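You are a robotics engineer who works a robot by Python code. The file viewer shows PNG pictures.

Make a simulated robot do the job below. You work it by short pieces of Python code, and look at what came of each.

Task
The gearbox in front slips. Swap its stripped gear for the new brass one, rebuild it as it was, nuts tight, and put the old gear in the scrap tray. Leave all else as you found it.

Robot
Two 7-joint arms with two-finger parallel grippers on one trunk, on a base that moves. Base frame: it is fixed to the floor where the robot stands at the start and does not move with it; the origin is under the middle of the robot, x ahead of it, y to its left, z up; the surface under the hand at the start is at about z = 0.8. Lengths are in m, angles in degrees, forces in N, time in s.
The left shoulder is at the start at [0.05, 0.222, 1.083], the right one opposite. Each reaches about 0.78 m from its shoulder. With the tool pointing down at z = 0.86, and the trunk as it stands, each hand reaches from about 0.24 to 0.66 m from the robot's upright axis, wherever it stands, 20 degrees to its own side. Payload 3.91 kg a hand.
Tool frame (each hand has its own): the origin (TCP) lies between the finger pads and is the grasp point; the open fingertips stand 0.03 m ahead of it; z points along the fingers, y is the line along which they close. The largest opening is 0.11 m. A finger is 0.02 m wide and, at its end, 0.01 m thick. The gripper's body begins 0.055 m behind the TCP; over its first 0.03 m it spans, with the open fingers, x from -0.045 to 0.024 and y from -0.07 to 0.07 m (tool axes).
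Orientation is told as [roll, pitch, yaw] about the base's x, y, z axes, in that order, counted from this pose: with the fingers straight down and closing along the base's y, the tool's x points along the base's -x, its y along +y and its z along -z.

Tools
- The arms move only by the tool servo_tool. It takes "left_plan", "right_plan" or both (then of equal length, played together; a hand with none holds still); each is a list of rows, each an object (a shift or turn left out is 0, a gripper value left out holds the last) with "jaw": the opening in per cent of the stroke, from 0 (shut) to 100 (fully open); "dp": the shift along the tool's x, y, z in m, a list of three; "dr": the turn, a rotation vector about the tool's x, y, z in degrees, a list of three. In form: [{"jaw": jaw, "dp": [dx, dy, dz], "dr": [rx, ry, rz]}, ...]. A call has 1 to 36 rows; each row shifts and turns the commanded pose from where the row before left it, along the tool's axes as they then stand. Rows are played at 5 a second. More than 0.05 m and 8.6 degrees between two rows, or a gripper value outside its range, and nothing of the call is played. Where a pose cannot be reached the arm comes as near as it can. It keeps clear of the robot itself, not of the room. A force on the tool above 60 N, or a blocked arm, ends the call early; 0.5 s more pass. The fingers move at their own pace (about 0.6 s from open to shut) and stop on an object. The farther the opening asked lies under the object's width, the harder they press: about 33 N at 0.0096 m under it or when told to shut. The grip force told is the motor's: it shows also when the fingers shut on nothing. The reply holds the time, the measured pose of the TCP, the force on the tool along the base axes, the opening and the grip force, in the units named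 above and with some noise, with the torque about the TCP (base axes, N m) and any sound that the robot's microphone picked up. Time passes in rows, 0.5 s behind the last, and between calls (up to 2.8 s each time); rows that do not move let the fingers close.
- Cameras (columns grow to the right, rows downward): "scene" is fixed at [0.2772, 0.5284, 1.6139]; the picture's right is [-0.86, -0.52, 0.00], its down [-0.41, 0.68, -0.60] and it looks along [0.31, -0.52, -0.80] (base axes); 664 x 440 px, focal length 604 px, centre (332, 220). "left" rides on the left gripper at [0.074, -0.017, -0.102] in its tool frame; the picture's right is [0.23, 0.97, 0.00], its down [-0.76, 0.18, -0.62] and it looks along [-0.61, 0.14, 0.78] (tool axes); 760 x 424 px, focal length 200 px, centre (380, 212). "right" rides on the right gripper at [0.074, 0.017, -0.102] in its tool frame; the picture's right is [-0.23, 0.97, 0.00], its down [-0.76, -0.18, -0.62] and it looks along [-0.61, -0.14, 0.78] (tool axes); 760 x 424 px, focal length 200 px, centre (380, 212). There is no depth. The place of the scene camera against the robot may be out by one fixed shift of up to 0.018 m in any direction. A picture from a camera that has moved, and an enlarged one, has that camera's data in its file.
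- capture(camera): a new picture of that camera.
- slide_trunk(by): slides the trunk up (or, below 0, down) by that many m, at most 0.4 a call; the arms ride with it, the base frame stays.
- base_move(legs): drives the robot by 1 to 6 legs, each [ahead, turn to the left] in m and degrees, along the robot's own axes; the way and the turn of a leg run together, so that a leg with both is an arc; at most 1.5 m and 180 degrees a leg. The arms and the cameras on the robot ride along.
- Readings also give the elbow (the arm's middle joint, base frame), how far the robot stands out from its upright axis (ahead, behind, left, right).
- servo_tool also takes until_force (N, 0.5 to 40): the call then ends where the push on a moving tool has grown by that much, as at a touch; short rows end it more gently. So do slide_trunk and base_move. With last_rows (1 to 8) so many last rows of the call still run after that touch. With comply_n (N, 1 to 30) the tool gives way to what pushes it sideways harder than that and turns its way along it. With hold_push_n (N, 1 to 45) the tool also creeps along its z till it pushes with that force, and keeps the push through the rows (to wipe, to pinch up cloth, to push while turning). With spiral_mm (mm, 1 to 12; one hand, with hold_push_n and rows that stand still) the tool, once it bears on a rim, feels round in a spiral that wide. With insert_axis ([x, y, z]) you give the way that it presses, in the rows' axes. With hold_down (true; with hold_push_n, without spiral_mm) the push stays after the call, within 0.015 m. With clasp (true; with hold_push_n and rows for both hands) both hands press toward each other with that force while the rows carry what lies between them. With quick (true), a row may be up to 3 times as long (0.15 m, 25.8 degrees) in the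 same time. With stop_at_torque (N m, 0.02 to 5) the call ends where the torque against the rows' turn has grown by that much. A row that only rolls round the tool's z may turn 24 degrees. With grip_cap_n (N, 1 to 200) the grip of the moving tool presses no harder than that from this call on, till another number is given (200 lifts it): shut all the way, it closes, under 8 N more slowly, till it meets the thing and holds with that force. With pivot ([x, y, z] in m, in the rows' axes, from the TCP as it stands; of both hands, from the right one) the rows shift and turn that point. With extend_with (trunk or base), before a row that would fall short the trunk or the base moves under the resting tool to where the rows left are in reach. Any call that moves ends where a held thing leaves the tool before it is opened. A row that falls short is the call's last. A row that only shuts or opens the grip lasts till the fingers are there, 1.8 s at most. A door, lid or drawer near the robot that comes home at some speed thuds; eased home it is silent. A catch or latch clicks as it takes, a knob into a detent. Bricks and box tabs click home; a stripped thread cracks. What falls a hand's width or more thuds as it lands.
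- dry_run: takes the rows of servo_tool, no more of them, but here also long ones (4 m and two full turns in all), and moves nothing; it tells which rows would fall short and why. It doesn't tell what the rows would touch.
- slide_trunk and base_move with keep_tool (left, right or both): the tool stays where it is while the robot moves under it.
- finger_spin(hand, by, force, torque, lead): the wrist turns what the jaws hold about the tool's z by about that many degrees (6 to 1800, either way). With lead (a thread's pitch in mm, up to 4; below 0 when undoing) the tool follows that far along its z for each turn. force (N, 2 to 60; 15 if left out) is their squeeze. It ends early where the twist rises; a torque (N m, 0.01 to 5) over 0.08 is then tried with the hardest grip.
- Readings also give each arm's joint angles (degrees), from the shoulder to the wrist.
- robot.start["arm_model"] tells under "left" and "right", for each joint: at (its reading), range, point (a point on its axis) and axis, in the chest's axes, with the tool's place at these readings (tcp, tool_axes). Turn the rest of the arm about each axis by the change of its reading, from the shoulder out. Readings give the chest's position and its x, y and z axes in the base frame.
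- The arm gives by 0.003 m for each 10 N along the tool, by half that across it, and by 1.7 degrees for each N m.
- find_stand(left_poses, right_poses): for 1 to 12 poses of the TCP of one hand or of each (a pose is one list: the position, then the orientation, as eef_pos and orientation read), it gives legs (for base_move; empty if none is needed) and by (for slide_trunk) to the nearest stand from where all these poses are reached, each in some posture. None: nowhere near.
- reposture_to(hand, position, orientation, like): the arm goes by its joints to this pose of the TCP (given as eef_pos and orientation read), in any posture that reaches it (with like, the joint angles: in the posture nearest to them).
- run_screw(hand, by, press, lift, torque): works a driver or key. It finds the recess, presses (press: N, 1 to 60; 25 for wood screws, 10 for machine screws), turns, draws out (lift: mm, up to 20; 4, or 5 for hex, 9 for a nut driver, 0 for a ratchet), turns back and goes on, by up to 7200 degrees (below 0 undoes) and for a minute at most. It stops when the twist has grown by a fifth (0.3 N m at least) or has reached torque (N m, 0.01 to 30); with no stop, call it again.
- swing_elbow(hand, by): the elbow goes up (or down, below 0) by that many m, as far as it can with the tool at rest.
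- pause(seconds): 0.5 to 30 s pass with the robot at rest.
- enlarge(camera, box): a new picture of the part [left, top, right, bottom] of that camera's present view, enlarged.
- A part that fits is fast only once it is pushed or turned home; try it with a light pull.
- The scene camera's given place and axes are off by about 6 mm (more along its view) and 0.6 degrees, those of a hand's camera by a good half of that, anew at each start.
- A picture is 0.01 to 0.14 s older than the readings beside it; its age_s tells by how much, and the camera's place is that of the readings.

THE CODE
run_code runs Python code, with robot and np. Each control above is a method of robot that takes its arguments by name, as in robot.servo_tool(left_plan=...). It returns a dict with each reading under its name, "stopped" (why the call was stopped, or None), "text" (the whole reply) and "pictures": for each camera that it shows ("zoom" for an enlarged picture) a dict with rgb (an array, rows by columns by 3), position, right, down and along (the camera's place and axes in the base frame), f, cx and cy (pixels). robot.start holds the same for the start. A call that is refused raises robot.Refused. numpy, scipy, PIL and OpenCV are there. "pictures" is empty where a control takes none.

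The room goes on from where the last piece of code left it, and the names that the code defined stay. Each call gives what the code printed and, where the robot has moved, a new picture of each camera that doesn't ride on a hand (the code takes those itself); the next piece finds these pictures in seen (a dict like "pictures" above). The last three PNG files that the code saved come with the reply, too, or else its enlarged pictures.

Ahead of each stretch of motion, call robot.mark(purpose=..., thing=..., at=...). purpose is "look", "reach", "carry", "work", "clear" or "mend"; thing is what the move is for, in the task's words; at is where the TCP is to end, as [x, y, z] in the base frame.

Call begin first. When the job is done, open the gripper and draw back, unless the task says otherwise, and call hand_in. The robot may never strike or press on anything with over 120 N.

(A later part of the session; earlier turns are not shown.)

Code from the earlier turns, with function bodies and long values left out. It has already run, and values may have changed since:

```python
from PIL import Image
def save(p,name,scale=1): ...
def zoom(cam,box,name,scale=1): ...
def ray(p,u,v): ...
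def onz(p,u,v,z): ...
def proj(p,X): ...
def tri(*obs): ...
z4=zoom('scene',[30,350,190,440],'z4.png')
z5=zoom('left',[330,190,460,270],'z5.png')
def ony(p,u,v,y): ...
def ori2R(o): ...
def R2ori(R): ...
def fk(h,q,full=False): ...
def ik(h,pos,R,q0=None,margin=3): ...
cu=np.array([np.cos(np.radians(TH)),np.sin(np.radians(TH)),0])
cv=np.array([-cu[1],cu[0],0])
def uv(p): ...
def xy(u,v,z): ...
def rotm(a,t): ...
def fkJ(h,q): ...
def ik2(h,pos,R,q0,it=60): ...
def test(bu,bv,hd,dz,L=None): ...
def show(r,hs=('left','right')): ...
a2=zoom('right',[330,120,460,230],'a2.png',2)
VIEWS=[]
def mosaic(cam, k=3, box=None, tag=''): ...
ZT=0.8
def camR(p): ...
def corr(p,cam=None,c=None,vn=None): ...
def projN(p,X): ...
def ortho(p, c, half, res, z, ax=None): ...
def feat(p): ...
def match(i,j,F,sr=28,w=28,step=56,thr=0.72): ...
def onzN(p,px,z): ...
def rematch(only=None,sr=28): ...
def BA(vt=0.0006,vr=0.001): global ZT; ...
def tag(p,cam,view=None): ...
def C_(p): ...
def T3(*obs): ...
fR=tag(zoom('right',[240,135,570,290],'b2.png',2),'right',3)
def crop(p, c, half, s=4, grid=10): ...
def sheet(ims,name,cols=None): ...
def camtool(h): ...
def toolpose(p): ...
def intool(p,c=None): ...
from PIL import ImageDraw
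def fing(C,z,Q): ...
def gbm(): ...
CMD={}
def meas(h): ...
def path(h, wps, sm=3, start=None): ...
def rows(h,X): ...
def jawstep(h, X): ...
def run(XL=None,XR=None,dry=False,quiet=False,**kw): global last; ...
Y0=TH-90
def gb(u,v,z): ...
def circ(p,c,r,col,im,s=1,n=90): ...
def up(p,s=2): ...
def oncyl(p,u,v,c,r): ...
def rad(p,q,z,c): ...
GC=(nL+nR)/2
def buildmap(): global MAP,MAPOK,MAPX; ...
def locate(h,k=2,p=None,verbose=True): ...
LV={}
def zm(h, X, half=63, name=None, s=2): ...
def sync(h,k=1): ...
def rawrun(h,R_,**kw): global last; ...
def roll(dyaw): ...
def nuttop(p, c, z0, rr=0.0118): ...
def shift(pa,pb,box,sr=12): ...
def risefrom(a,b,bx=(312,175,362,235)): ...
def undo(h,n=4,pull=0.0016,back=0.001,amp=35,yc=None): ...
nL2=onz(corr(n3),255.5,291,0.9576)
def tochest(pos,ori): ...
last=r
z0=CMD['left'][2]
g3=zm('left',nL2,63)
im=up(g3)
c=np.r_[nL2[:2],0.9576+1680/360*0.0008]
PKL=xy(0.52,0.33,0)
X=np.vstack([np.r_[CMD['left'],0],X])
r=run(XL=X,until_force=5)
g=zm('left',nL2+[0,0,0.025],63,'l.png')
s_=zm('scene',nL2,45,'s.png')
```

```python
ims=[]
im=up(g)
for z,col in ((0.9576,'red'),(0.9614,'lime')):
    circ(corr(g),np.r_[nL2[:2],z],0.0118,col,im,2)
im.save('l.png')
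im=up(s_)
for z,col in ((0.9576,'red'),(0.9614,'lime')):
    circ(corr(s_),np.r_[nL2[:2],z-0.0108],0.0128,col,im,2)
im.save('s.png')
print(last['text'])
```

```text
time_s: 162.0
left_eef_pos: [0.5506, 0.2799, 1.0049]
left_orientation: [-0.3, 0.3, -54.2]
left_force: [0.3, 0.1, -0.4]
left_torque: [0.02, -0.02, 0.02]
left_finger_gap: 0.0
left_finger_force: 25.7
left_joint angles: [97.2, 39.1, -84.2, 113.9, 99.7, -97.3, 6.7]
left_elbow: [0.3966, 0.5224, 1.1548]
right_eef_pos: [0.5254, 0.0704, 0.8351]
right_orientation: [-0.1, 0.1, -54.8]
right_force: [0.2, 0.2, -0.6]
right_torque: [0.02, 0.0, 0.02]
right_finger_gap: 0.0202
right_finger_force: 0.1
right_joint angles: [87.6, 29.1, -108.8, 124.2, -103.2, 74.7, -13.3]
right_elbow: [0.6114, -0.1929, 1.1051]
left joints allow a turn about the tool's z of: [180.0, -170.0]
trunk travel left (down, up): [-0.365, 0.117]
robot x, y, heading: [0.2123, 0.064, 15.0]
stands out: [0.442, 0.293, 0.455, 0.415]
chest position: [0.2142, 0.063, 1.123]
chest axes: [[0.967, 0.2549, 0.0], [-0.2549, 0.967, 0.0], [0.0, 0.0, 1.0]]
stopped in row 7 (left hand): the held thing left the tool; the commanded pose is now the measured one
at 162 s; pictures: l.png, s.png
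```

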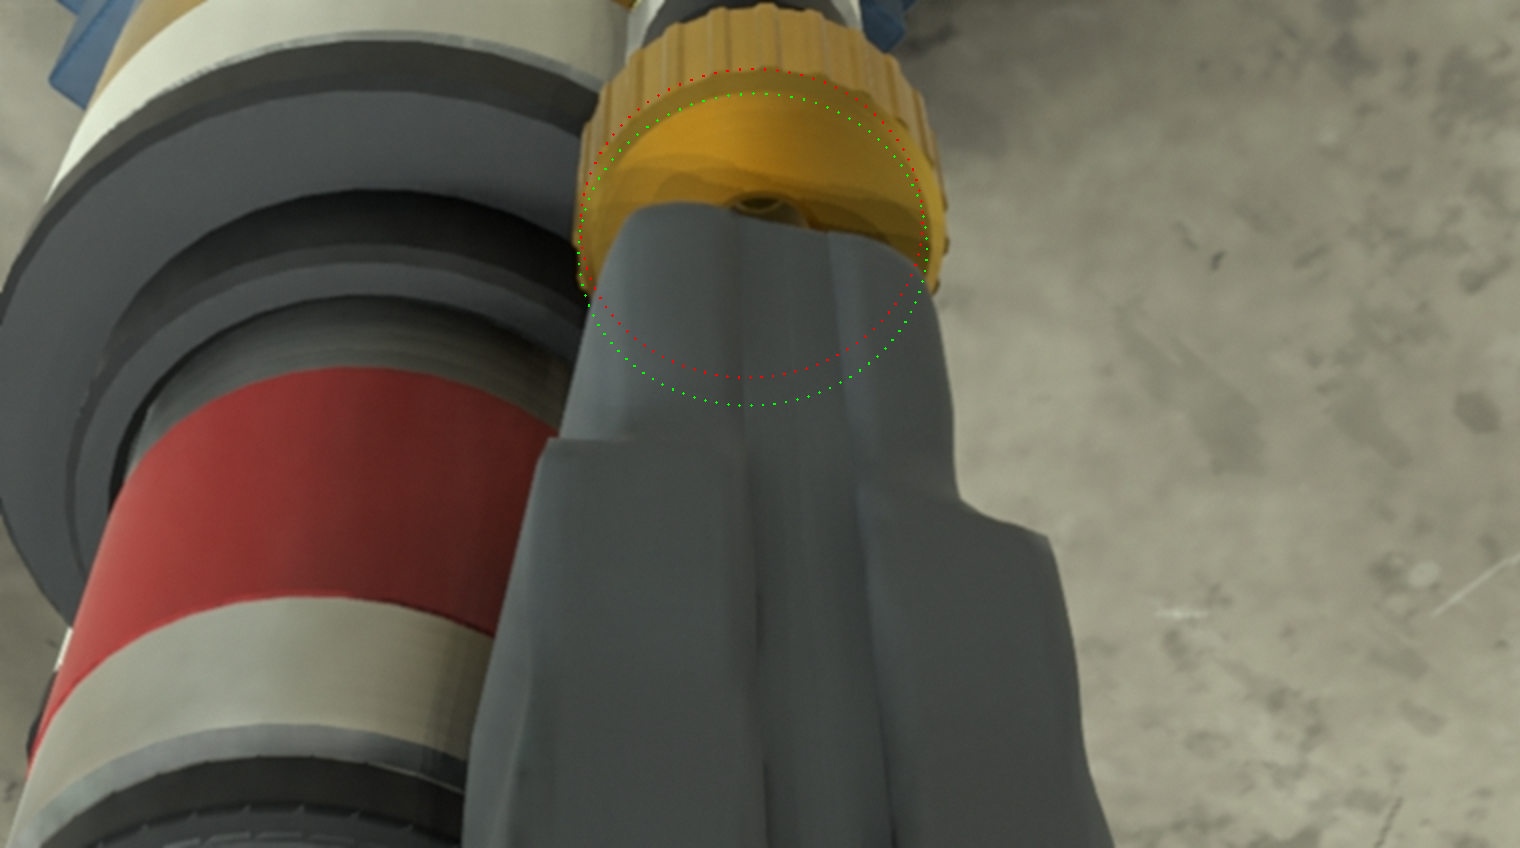

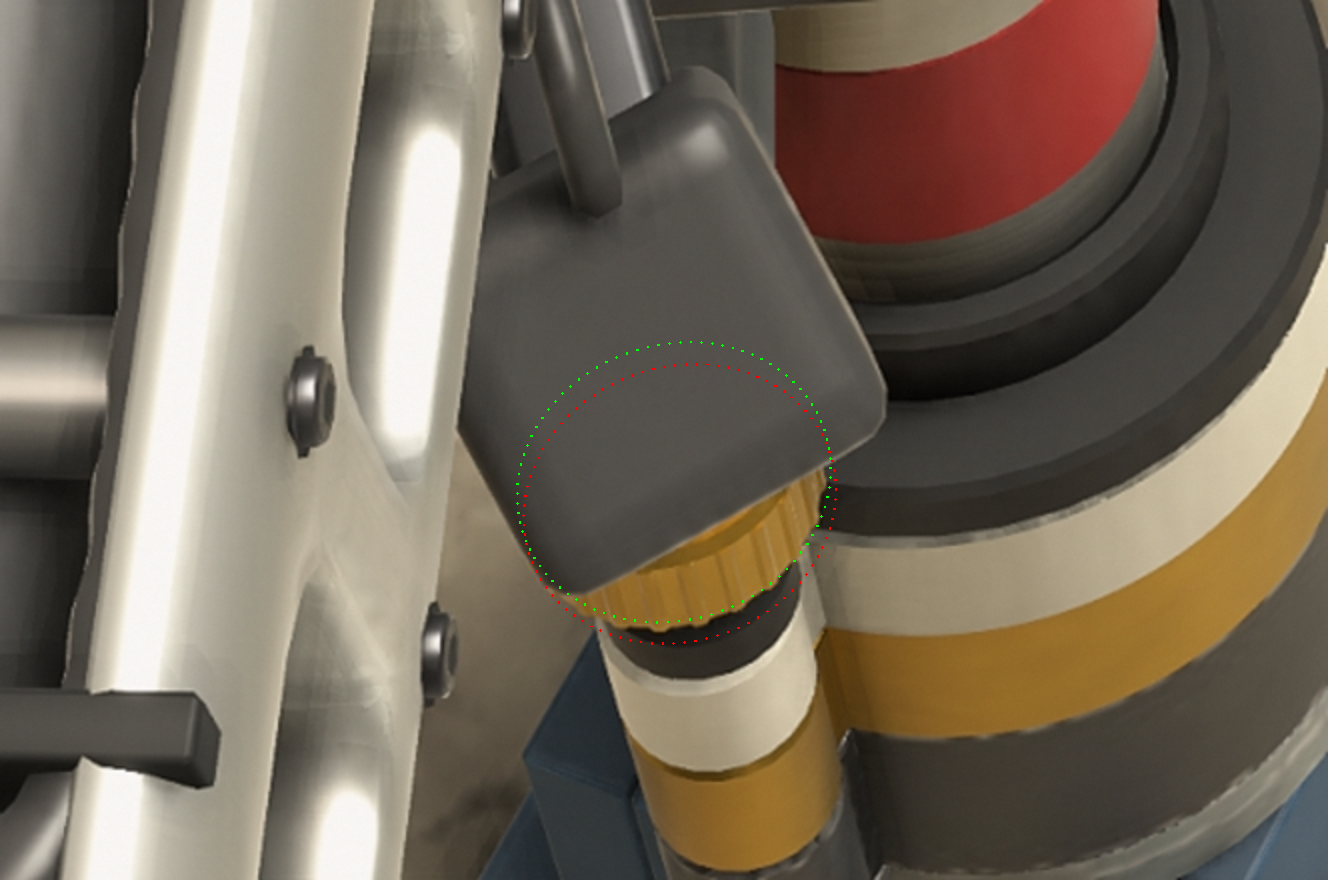

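```python
robot.mark(purpose='mend',thing='left nut',at=[float(nL2[0]),float(nL2[1]),0.9765])
c=nL2+0.0005*cu
X=path('left',[(np.r_[c[:2],1.0],Y0+4,33,0.01),(np.r_[c[:2],0.9765],Y0-10,None,0.008)],sm=2)
r=run(XL=X);assert not r['stopped'];sync('left');ga=zm('left',nL2,63)
r=rawrun('left',[{'jaw':17.5}]+roll(23)+[{'dp':[0,0,-0.002]}]*4+[{},{}],until_force=6);sync('left')
def inhand(h,X=(0,0,0.02),half=63,name=None):
    base=dict(robot.capture(camera=h)['pictures'][h],cam=h)
    if h in LV and np.allclose(LV[h]['position'],base['position'],atol=1e-6):base['vn']=LV[h]['vn']
    c=proj(intool(base),X);hh=half*424/760
    z=robot.enlarge(camera=h,box=[float(c[0]-half),float(c[1]-hh),float(c[0]+half),float(c[1]+hh)])['pictures']['zoom'];z['cam']=h
    if 'vn' in base:z['vn']=base['vn']
    if name:save(z,name,2)
    return z
def circT(z,c,r,col,im,s=2,n=60):
    t=np.linspace(0,2*np.pi,n,endpoint=False);X=np.array(c)+r*np.c_[np.cos(t),np.sin(t),0*t]
    px,_=projN(intool(z),X);d=ImageDraw.Draw(im)
    for x,y in px*s:d.ellipse([x-.8,y-.8,x+.8,y+.8],fill=col)
gi=inhand('left');im=up(gi);circT(gi,[0,0,0.0152],0.0118,'lime',im);circT(gi,[0,0,0.0152],0.0043,'lime',im,2,20);im.save('l.png')
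```

```text
left uvz [0.5833 0.2032 0.974 ] ori [ -0.01   0.02 -92.3 ] err mm [-0.4 -0.8 -2.5] F [0.2, 0.2, 0.6] T [-0.03, -0.04, -0.01] gap 0.0358 0.1 q [91.8, 39.7, -83.9, 115.2, 94.4, -95.8, -31.1]
7 rows None ['time_s: 163.7', "left joints allow a turn about the tool's z of: [140.0, -200.0]"]
left seen uvz [0.5838 0.2043 0.9752] ori [  0.05  -0.07 -92.25] tip(gb) mm [  0.5  42.6 950.2] n 307 sd [0.05 0.06 0.04] -CMD mm [ 0.1  0.3 -1.3]
left 8 rows stopped in row 5 (left hand): the force on the tool changed by as much as was asked; the commanded pose now lies on the row's line, as far along as the tool got F [0.7, 0.6, -0.4] mean None T [0.01, -0.02, -0.03] gap 0.0241 17.1 ori [-0.4, 0.2, -69.1] ['time_s: 165.4', "stopped in row 5 (left hand): the force on the tool changed by as much as was asked; the commanded pose now lies on the row's line, as far along as the tool got"]
left seen uvz [0.5838 0.2044 0.9759] ori [ -0.28   0.11 -69.22] tip(gb) mm [  0.4  42.7 950.9] n 346 sd [0.04 0.05 0.04] -CMD mm [0.1 0.1 0.7]
at 165 s; pictures: scene, l.png
```

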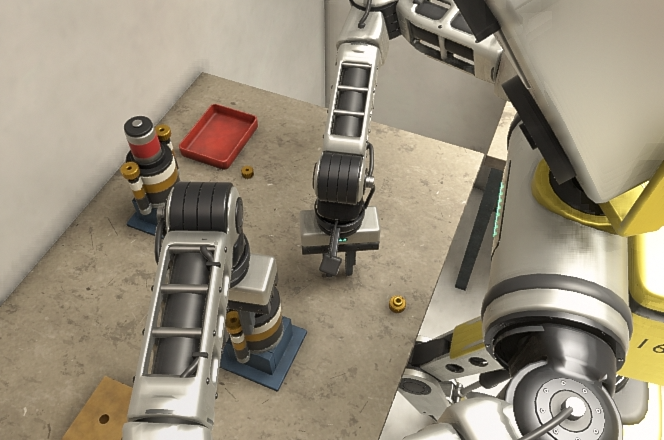

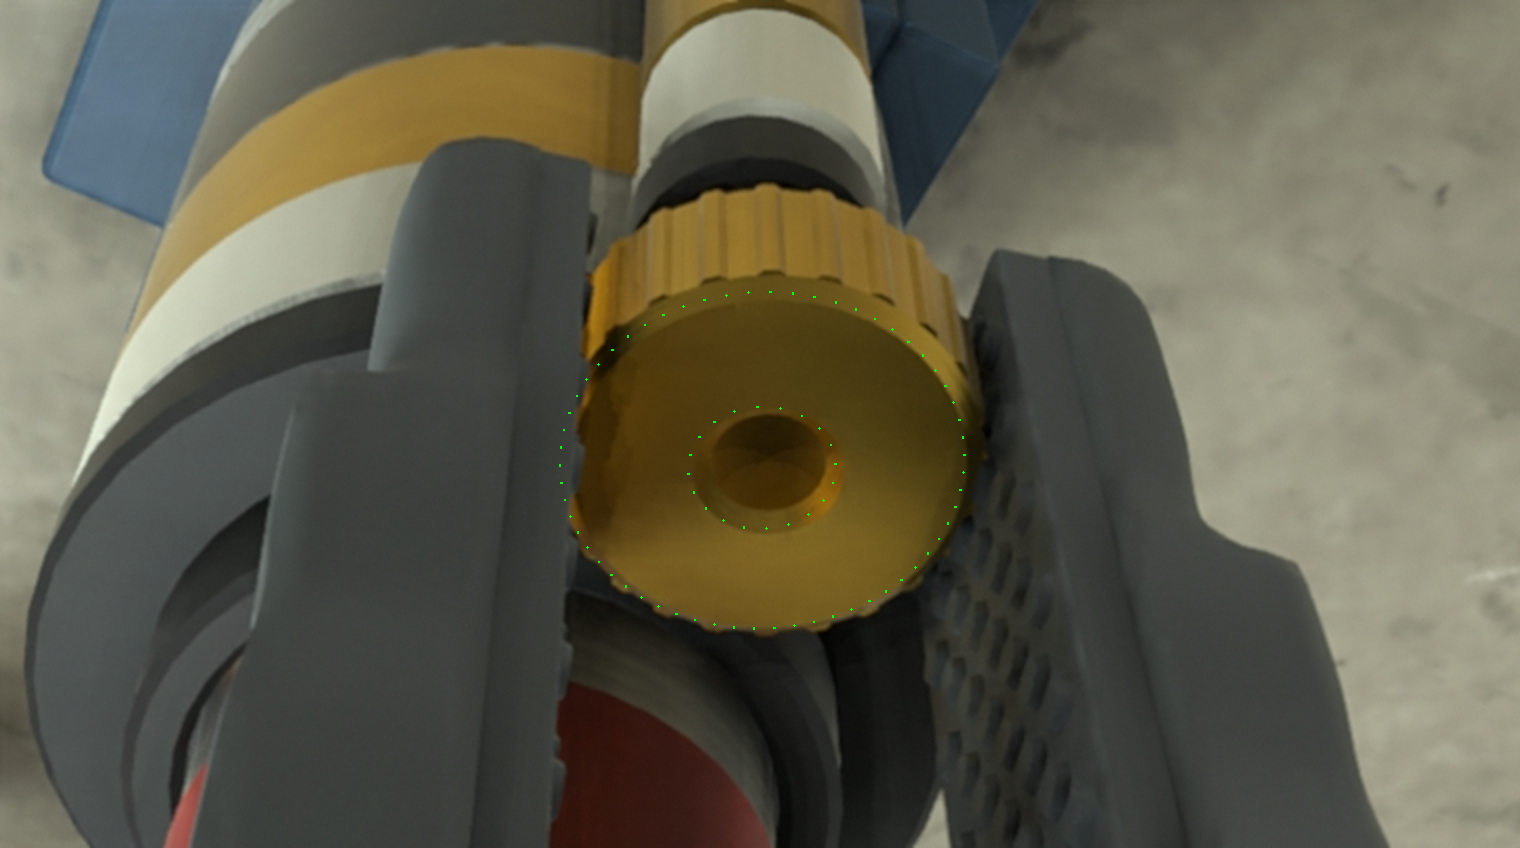

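```python
robot.mark(purpose='work',thing='left nut',at=[float(nL2[0]),float(nL2[1]),0.978])
z0=CMD['left'][2];JC=17.5
r=undo('left',n=3,pull=0.002,back=0,amp=23.8);assert not r['stopped']
print('hand rose',(CMD['left'][2]-z0)*1e3)
gi=inhand('left');im=up(gi);circT(gi,[0,0,0.0145],0.0118,'lime',im);circT(gi,[0,0,0.0145],0.0043,'lime',im,2,20);im.save('l.png')
```

```text
left 21 rows None F [0.6, 0.2, -0.8] mean [0.79, -0.11, 0.16] T [0.02, -0.04, 0.01] gap 0.0242 16.5 ori [0.2, 0.0, -58.4] ['time_s: 172.1']
left seen uvz [0.5837 0.2042 0.9769] ori [  0.2    0.12 -58.45] tip(gb) mm [  0.6  42.6 951.9] n 329 sd [0.04 0.05 0.03] -CMD mm [-0.1 -0.2  1. ]
hand rose 1.003546133877431
at 172 s; pictures: scene, l.png
```

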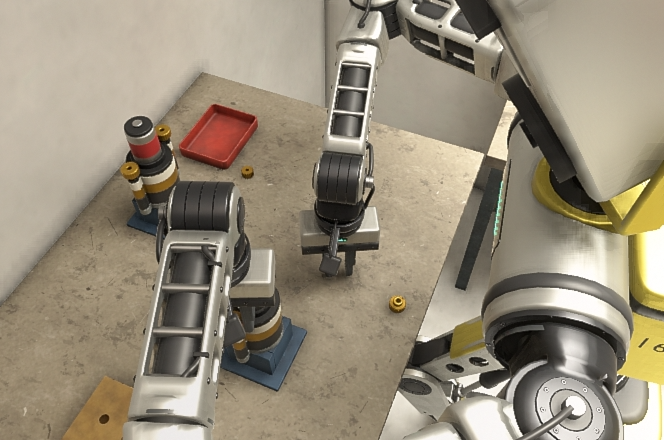

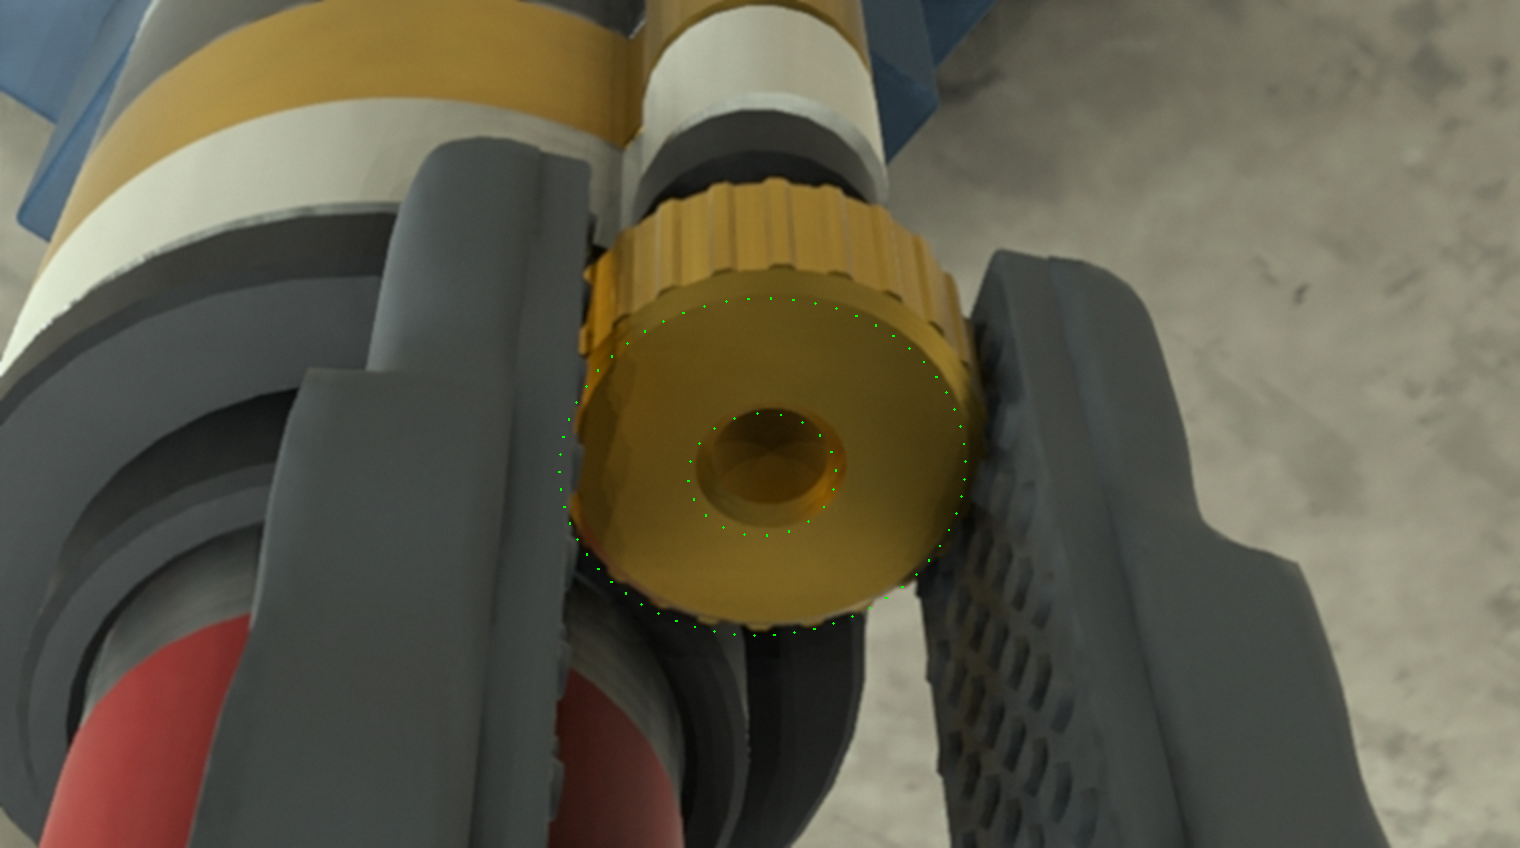

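```python
robot.mark(purpose='carry',thing='left nut',at=[float(PKL[0]),float(PKL[1]),0.832])
r=rawrun('left',[{'dp':[0,0,-0.00125]}]*4+[{},{}],until_force=8);sync('left')
gi2=inhand('left');im=up(gi2);circT(gi2,[0,0,0.0145],0.0118,'lime',im);circT(gi2,[0,0,0.0145],0.0043,'lime',im,2,20);im.save('l.png')
print(shift(gi,gi2,(335,190,440,280)))
```

```text
left 6 rows None F [0.2, -1.2, 0.1] mean [0.13, 0.19, -0.45] T [0.0, -0.02, -0.02] gap 0.0242 16.1 ori [0.2, 0.1, -58.5] ['time_s: 173.5']
left seen uvz [0.5835 0.2042 0.9828] ori [  0.14   0.15 -58.55] tip(gb) mm [  0.3  42.6 957.8] n 336 sd [0.04 0.05 0.03] -CMD mm [-0.2  0.   5.8]
[ 0.07 -0.13  0.97]
at 174 s; pictures: scene, l.png
```

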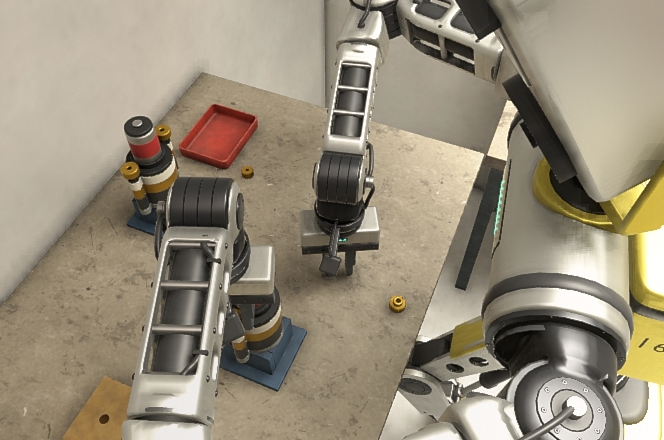

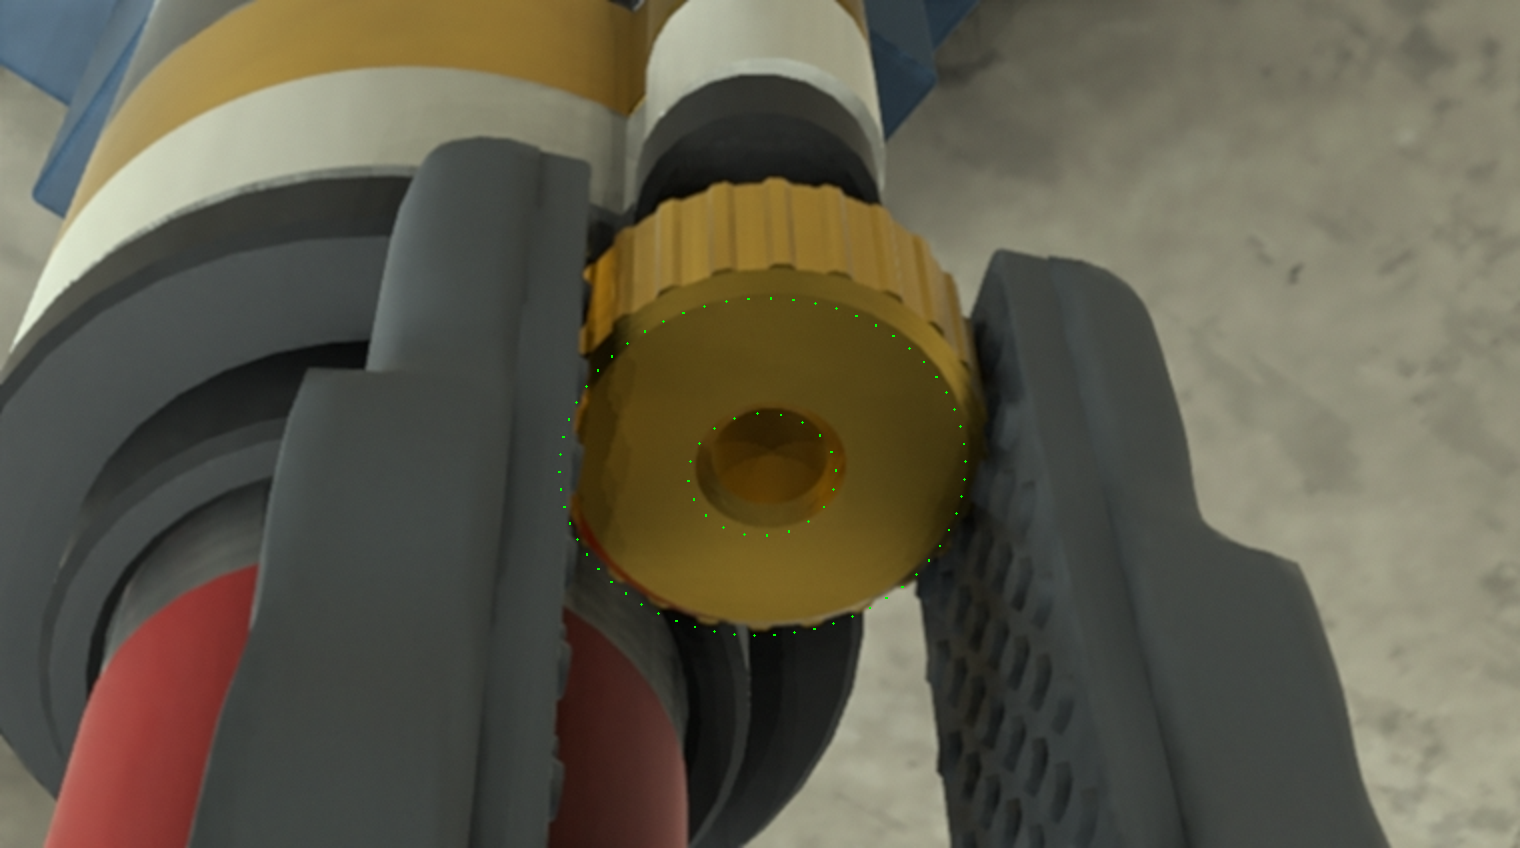

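```python
PKL=xy(0.51,0.31,0);zpl=ZT+0.0175+0.0155
robot.mark(purpose='carry',thing='left nut',at=[float(PKL[0]),float(PKL[1]),float(zpl)])
c=CMD['left'][:3]
X=path('left',[(c+[0,0,0.016],None,None,0.005),(c+[0,0,0.017]+0.03*cv-0.01*cu,-62,None,0.015),(PKL+[0,0,0.90]-0.01*cv,-75,None,0.022),(PKL+[0,0,zpl+0.008],-80,None,0.015)])
print(len(X));r=run(XL=X);sync('left')
gi3=inhand('left',name='l.png');print(shift(gi,gi3,(335,190,440,280)))
```

```text
18
left uvz [0.5109 0.3078 0.8391] ori [  0.16  -0.18 -79.72] err mm [ 0.9 -2.2 -1.2] F [0.2, 0.0, -0.7] T [-0.02, -0.01, -0.01] gap 0.0242 16.3 q [78.7, 66.3, -97.1, 130.1, 74.9, -79.5, -28.9]
18 rows None ['time_s: 177.6', "left joints allow a turn about the tool's z of: [140.0, -200.0]"]
left seen uvz [0.51   0.309  0.8409] ori [  0.24  -0.12 -79.72] tip(gb) mm [-73.2 147.3 815.9] n 137 sd [0.04 0.05 0.05] -CMD mm [-0.  -1.   0.7]
[-2.25 -2.06  0.73]
at 178 s; pictures: scene, l.png
```

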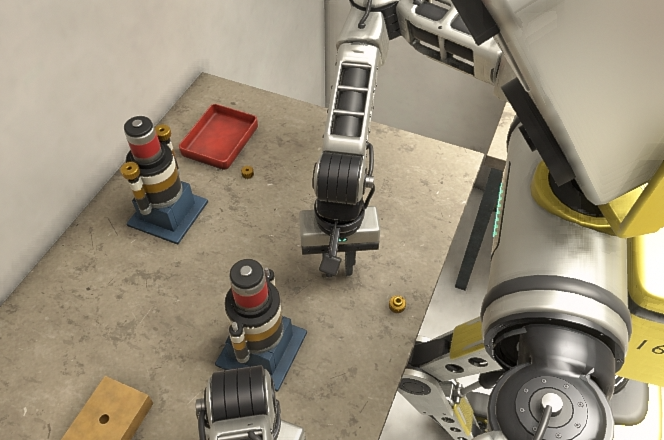

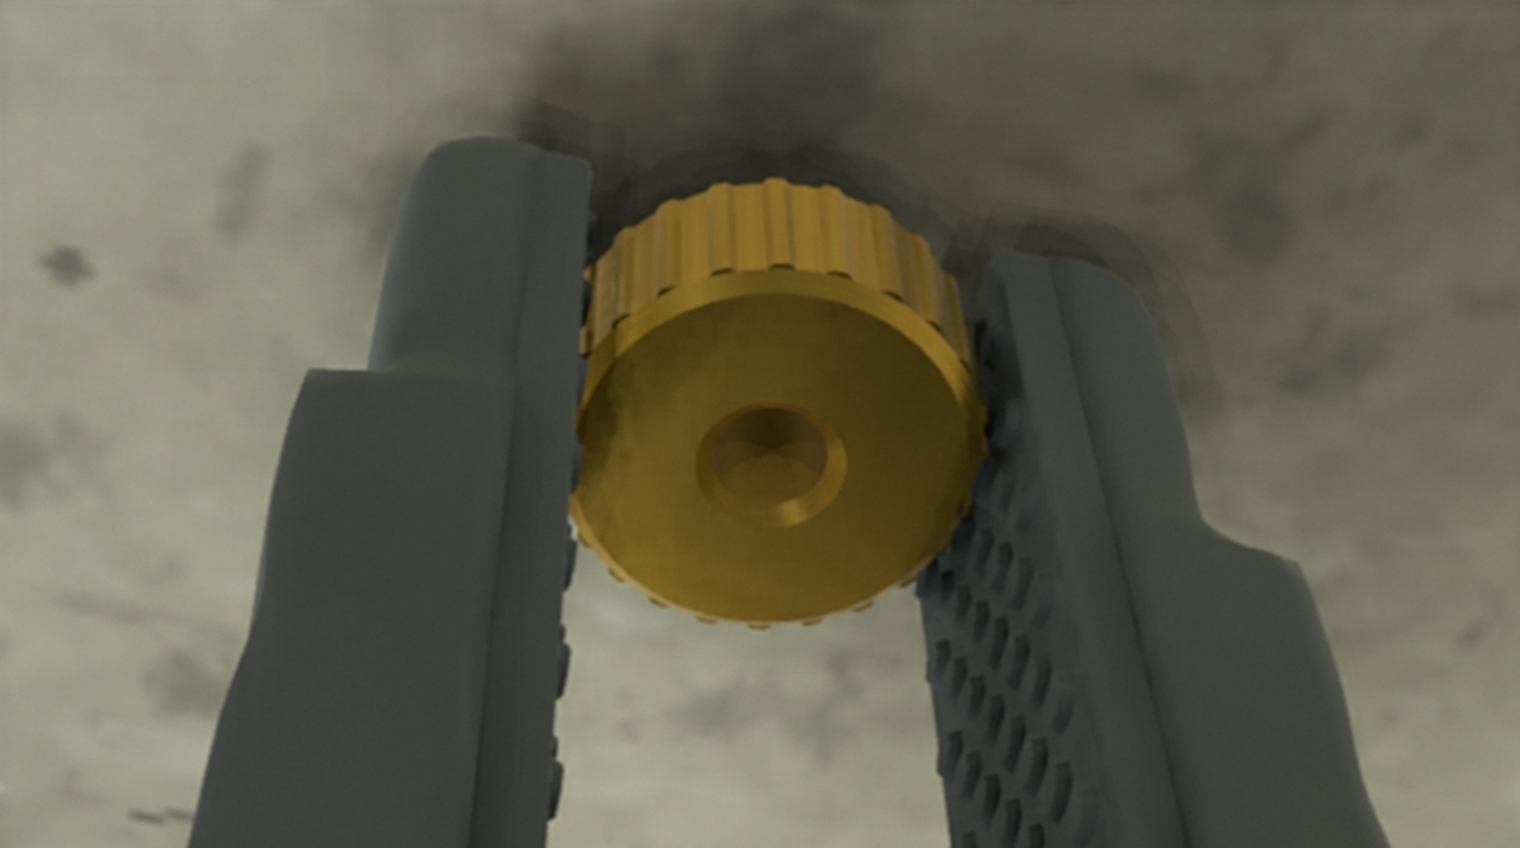

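```python
r=run(XL=path('left',[(np.r_[CMD['left'][:2],zpl-0.003],None,None,0.002)],sm=1),until_force=2.5);sync('left')
assert r['stopped'] and 'force' in r['stopped']
NLP=CMD['left'].copy();print('touch z',NLP[2],'expected',zpl)
robot.mark(purpose='clear',thing='left nut',at=[float(NLP[0]),float(NLP[1]),0.88])
r=rawrun('left',[{'jaw':36}]);assert not r['stopped']
gp=inhand('left',name='l.png')
m=zm('scene',gb(0,0,0.97),60,'s.png')
```

```text
left uvz [0.5093 0.3073 0.8305] ori [  0.23  -0.12 -79.66] err mm [-0.7 -1.7  1.3] F [0.5, -0.4, 1.5] T [0.01, 0.01, -0.03] gap 0.0242 16.1 q [77.4, 65.7, -97.6, 129.5, 73.4, -78.5, -28.5]
6 rows stopped in row 6 (left hand): the force on the tool changed by as much as was asked; the commanded pose now lies on the row's line, as far along as the tool got ['time_s: 179.3', "left joints allow a turn about the tool's z of: [140.0, -200.0]", "stopped in row 6 (left hand): the force on the tool changed by as much as was asked; the commanded pose now lies on the row's line, as far along as the tool got"]
left seen uvz [0.5099 0.3079 0.8317] ori [  0.26  -0.1  -79.7 ] tip(gb) mm [-73.2 146.2 806.7] n 127 sd [0.04 0.05 0.05] -CMD mm [0.6 0.6 1.2]
touch z 0.831704543632169 expected 0.8322486268250768
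left 1 rows None F [0.1, 0.4, -0.8] mean [-0.17, 0.25, -0.24] T [0.01, 0.01, -0.01] gap 0.0393 0.1 ori [0.3, -0.2, -79.6] ['time_s: 179.9']
at 180 s; pictures: scene, l.png, s.png
```

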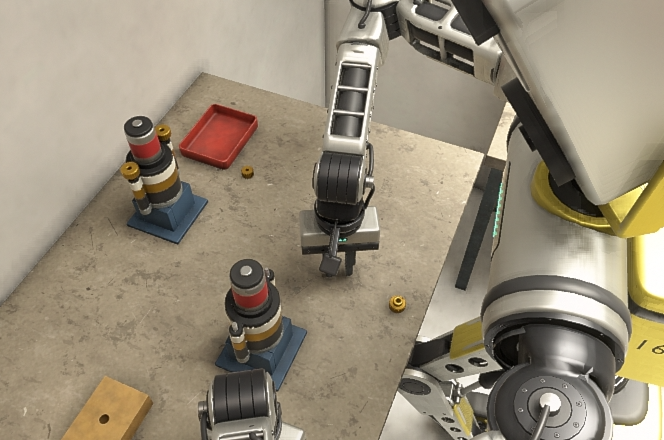

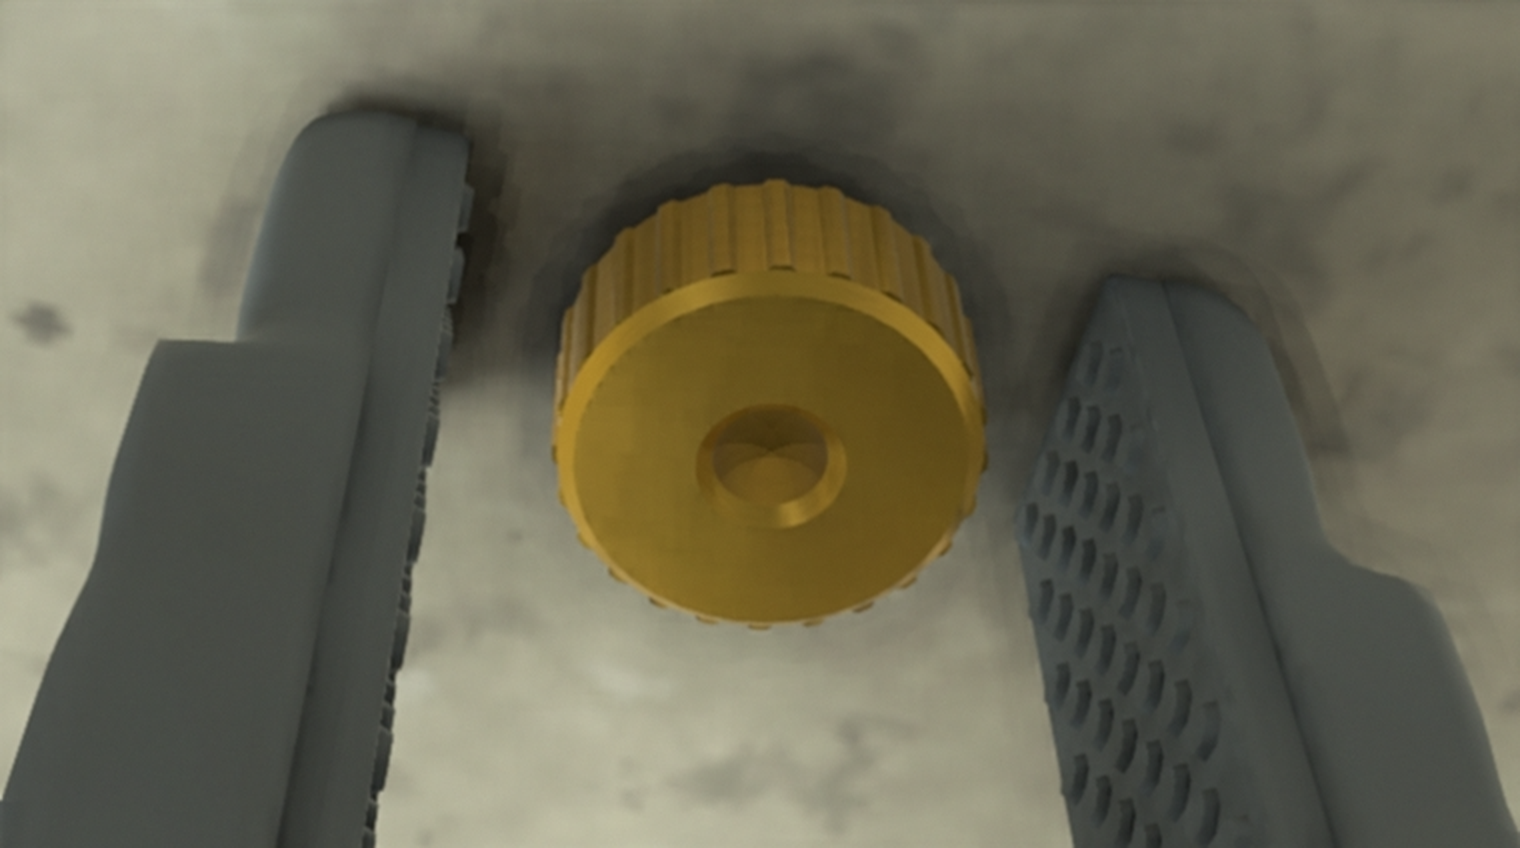

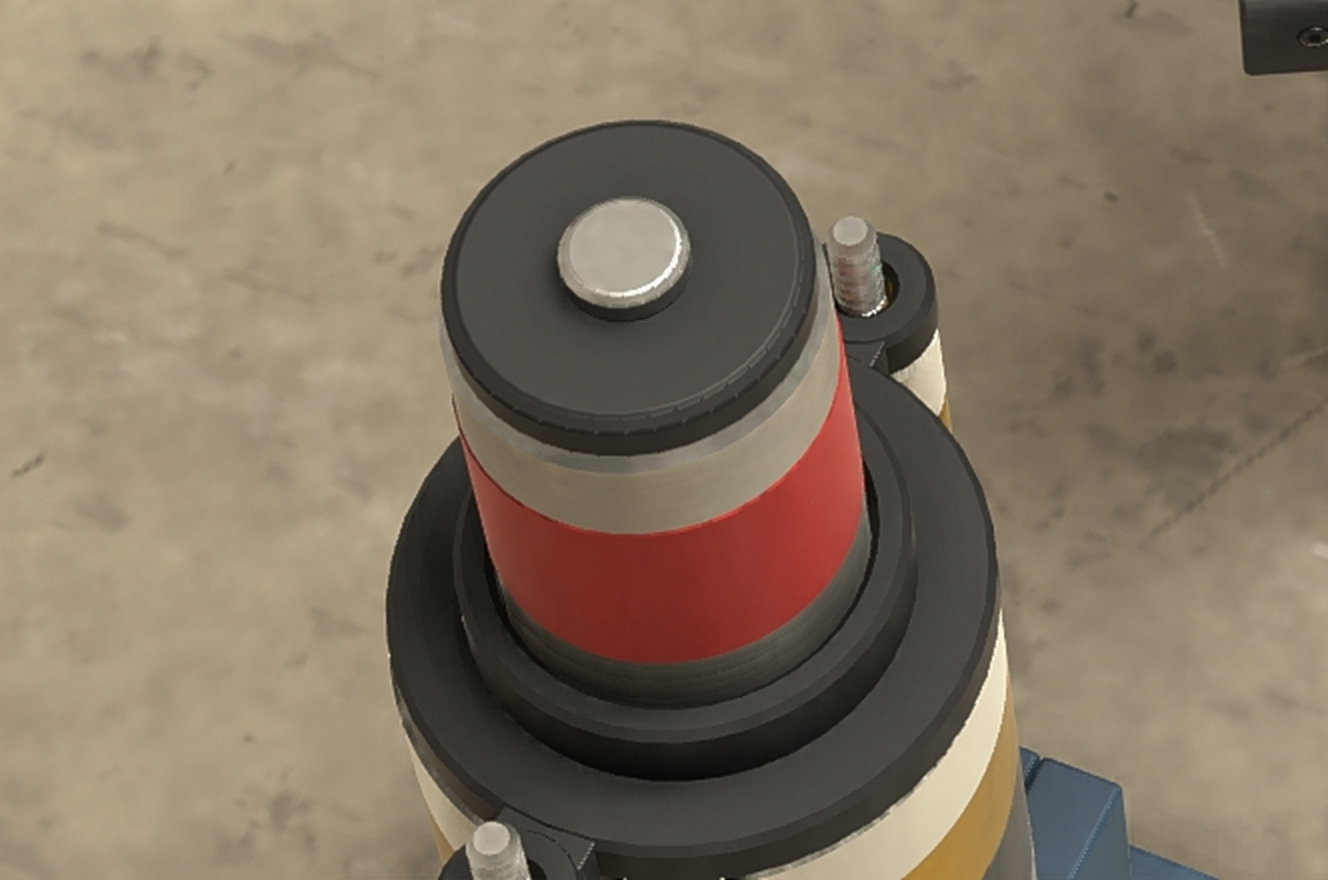

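```python
MS=onz(corr(m),312,125,1.0087);print('motor',uv(MS-GC)*1e3,'rods',uv(onz(corr(m),425,115.5,0.9533)-GC)*1e3,uv(onz(corr(m),245.5,418.5,0.9533)-GC)*1e3)
robot.mark(purpose='reach',thing='motor',at=[float(MS[0]),float(MS[1]),0.99])
c=CMD['left'][:3]
X=path('left',[(c+[0,0,0.04],None,None,0.02),(xy(0.54,0.28,1.03),Y0,56,0.04),(xy(0.57,0.215,1.065),Y0,None,0.035),(np.r_[MS[:2],1.06],Y0,None,0.03)])
r=run(XL=X);assert not r['stopped'];sync('left')
g=zm('left',gb(0,0,0.96),110,'l.png')
bk=zm('left',xy(0.728,0.40,0.83),120,'l2.png')
```

```text
motor [   0.089     0.0084 1008.7   ] rods [ -0.6137 -41.7089 953.3   ] [  0.4564  43.7418 953.3   ]
left uvz [0.5837 0.1633 1.0585] ori [ -0.2    0.09 -82.39] err mm [ 0.3  1.6 -1.5] F [0.1, -0.1, 0.1] T [-0.01, 0.01, -0.02] gap 0.0612 0.1 q [103.9, 30.9, -81.6, 108.1, 106.5, -100.8, -17.4]
13 rows None ['time_s: 182.9', "left joints allow a turn about the tool's z of: [150.0, -220.0]"]
left seen uvz [0.5838 0.1646 1.0589] ori [ -0.13   0.08 -82.33] tip(gb) mm [   0.5    3.  1033.9] n 368 sd [0.07 0.07 0.05] -CMD mm [ 0.5  2.9 -1.1]
at 183 s; pictures: scene, l.png, l2.png
```

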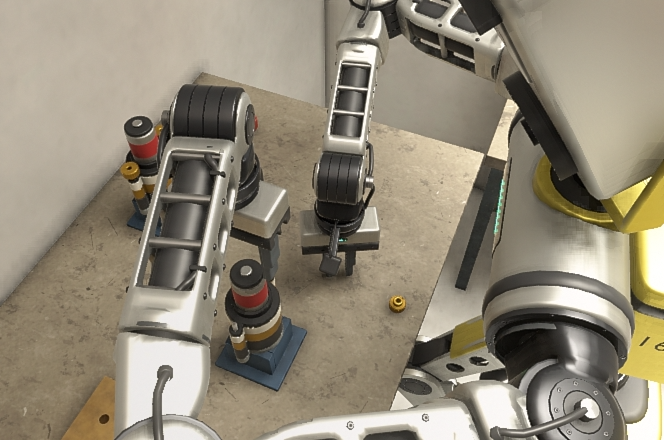

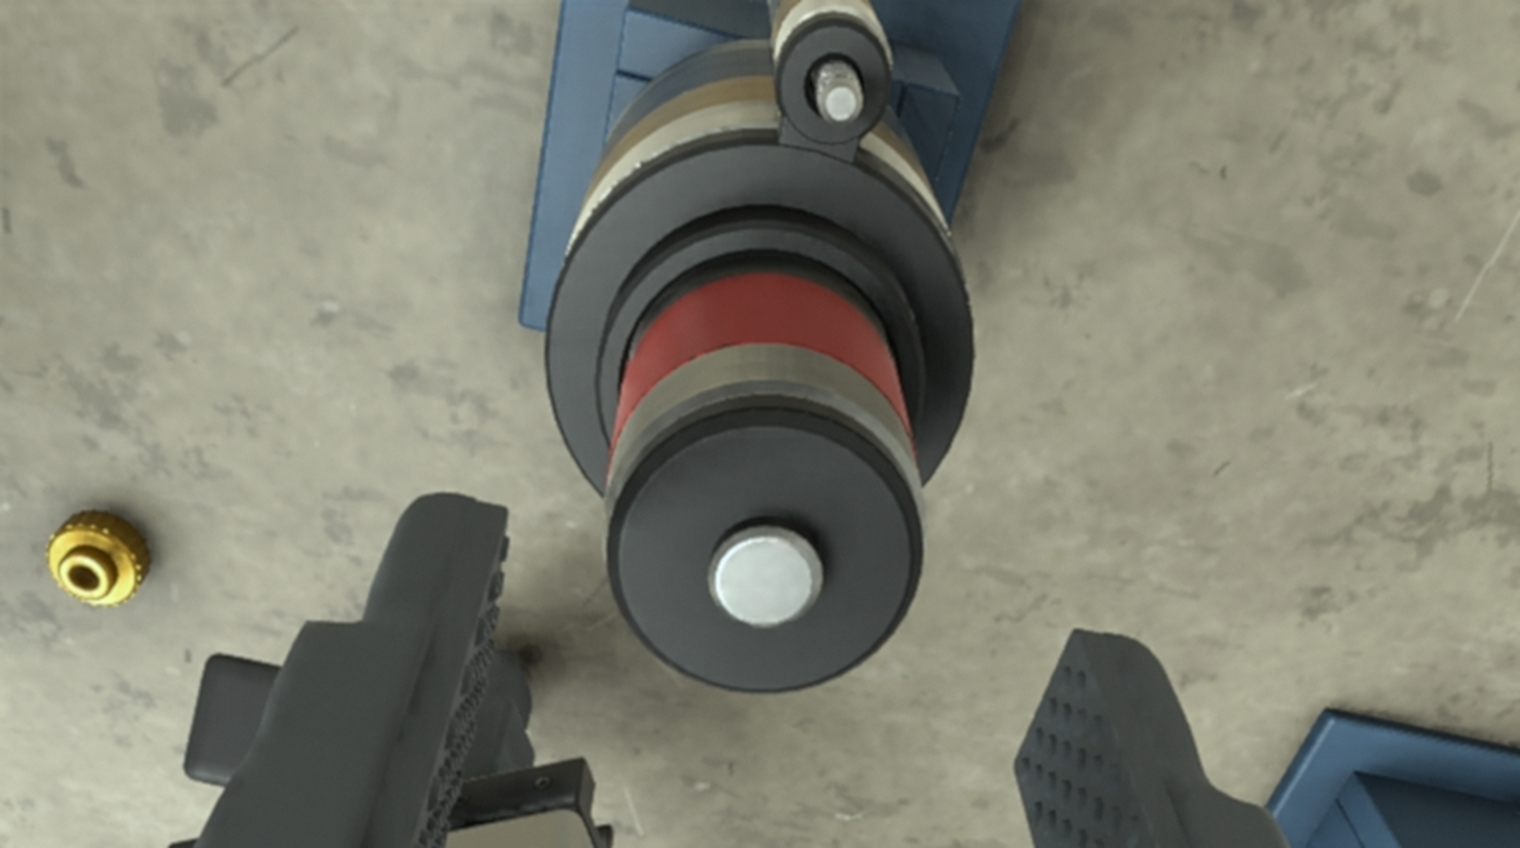

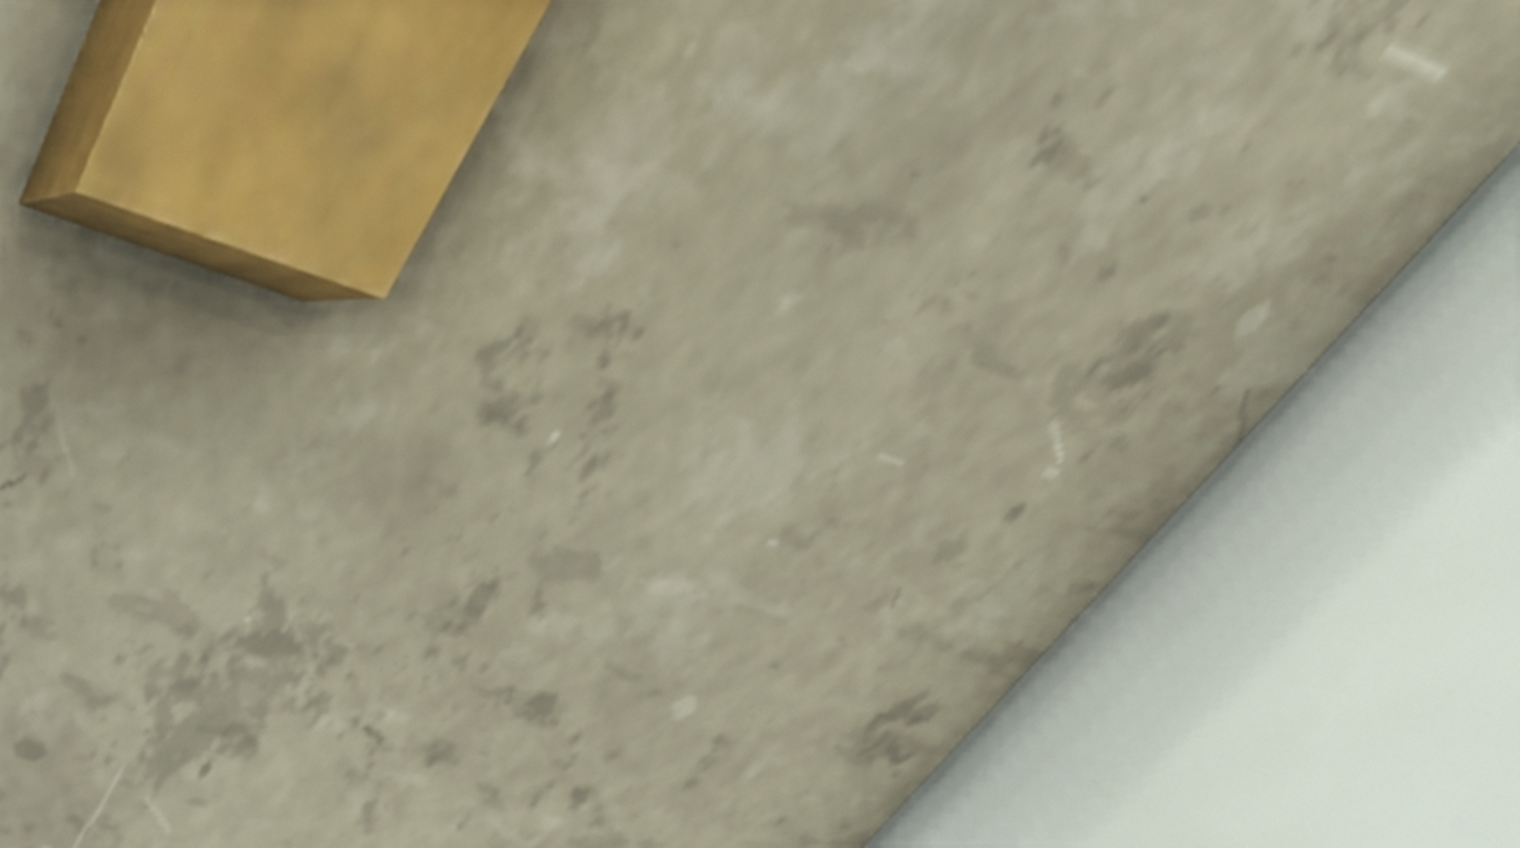

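```python
MS,u_,res=T3((m,312,125),(g,382.5,290));print('motor',uv(MS-GC)*1e3,res)
H1,u_,res=T3((z4,308,353),(a2,604,368),(fR,631,65),(z5,257,296));print('hole1',u_,res)
H2,u_,res=T3((z5,465.5,311),(VIEWS[3],1190/0.7,302/0.7),(VIEWS[4],720.5/0.7,398.5/0.7));print('hole2',u_,res)
ims=[]
for p,Hh in ((z4,H1),(VIEWS[3],H1),(VIEWS[3],H2),(VIEWS[4],H2)):
    im,ok,X=ortho(C_(p),Hh,0.015,0.0001,H1[2]);im=Image.fromarray(im);d=ImageDraw.Draw(im)
    for rr in (50,75):d.ellipse([150-rr,150-rr,150+rr,150+rr],outline='lime')
    ims.append(im)
sheet(ims,'h.png')
X=path('left',[(np.r_[MS[:2]-0.0005*cv[:2],1.01],Y0,None,0.02),(np.r_[MS[:2]-0.0005*cv[:2],0.99],None,None,0.012)],sm=2)
r=run(XL=X);assert not r['stopped'];sync('left')
```

```text
motor [   0.17     -0.1252 1008.5097] [array([ 0.1, -0.1]), array([ 0. , -0.1])]
hole1 [0.7187 0.3406 0.8287] [array([1.1, 1.1]), array([ 0.4, -0.2]), array([-0.4,  0.4]), array([-0.2,  0.6])]
hole2 [0.7188 0.4401 0.8291] [array([-0.2, -0.3]), array([0.3, 0.4]), array([-0. , -0.2])]
left uvz [0.5839 0.1586 0.9885] ori [ -0.09  -0.03 -82.41] err mm [ 0.5 -2.5 -1.5] F [-0.9, -0.2, -0.1] T [0.0, -0.03, 0.0] gap 0.0612 0.1 q [96.4, 31.3, -86.1, 112.1, 97.9, -94.5, -15.7]
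6 rows None ['time_s: 184.4', "left joints allow a turn about the tool's z of: [150.0, -190.0]"]
left seen uvz [0.5834 0.1588 0.9901] ori [ -0.06  -0.06 -82.39] tip(gb) mm [  0.2  -3.  965.1] n 295 sd [0.05 0.07 0.04] -CMD mm [ 0.  -2.3  0.1]
at 184 s; pictures: scene, h.png
```

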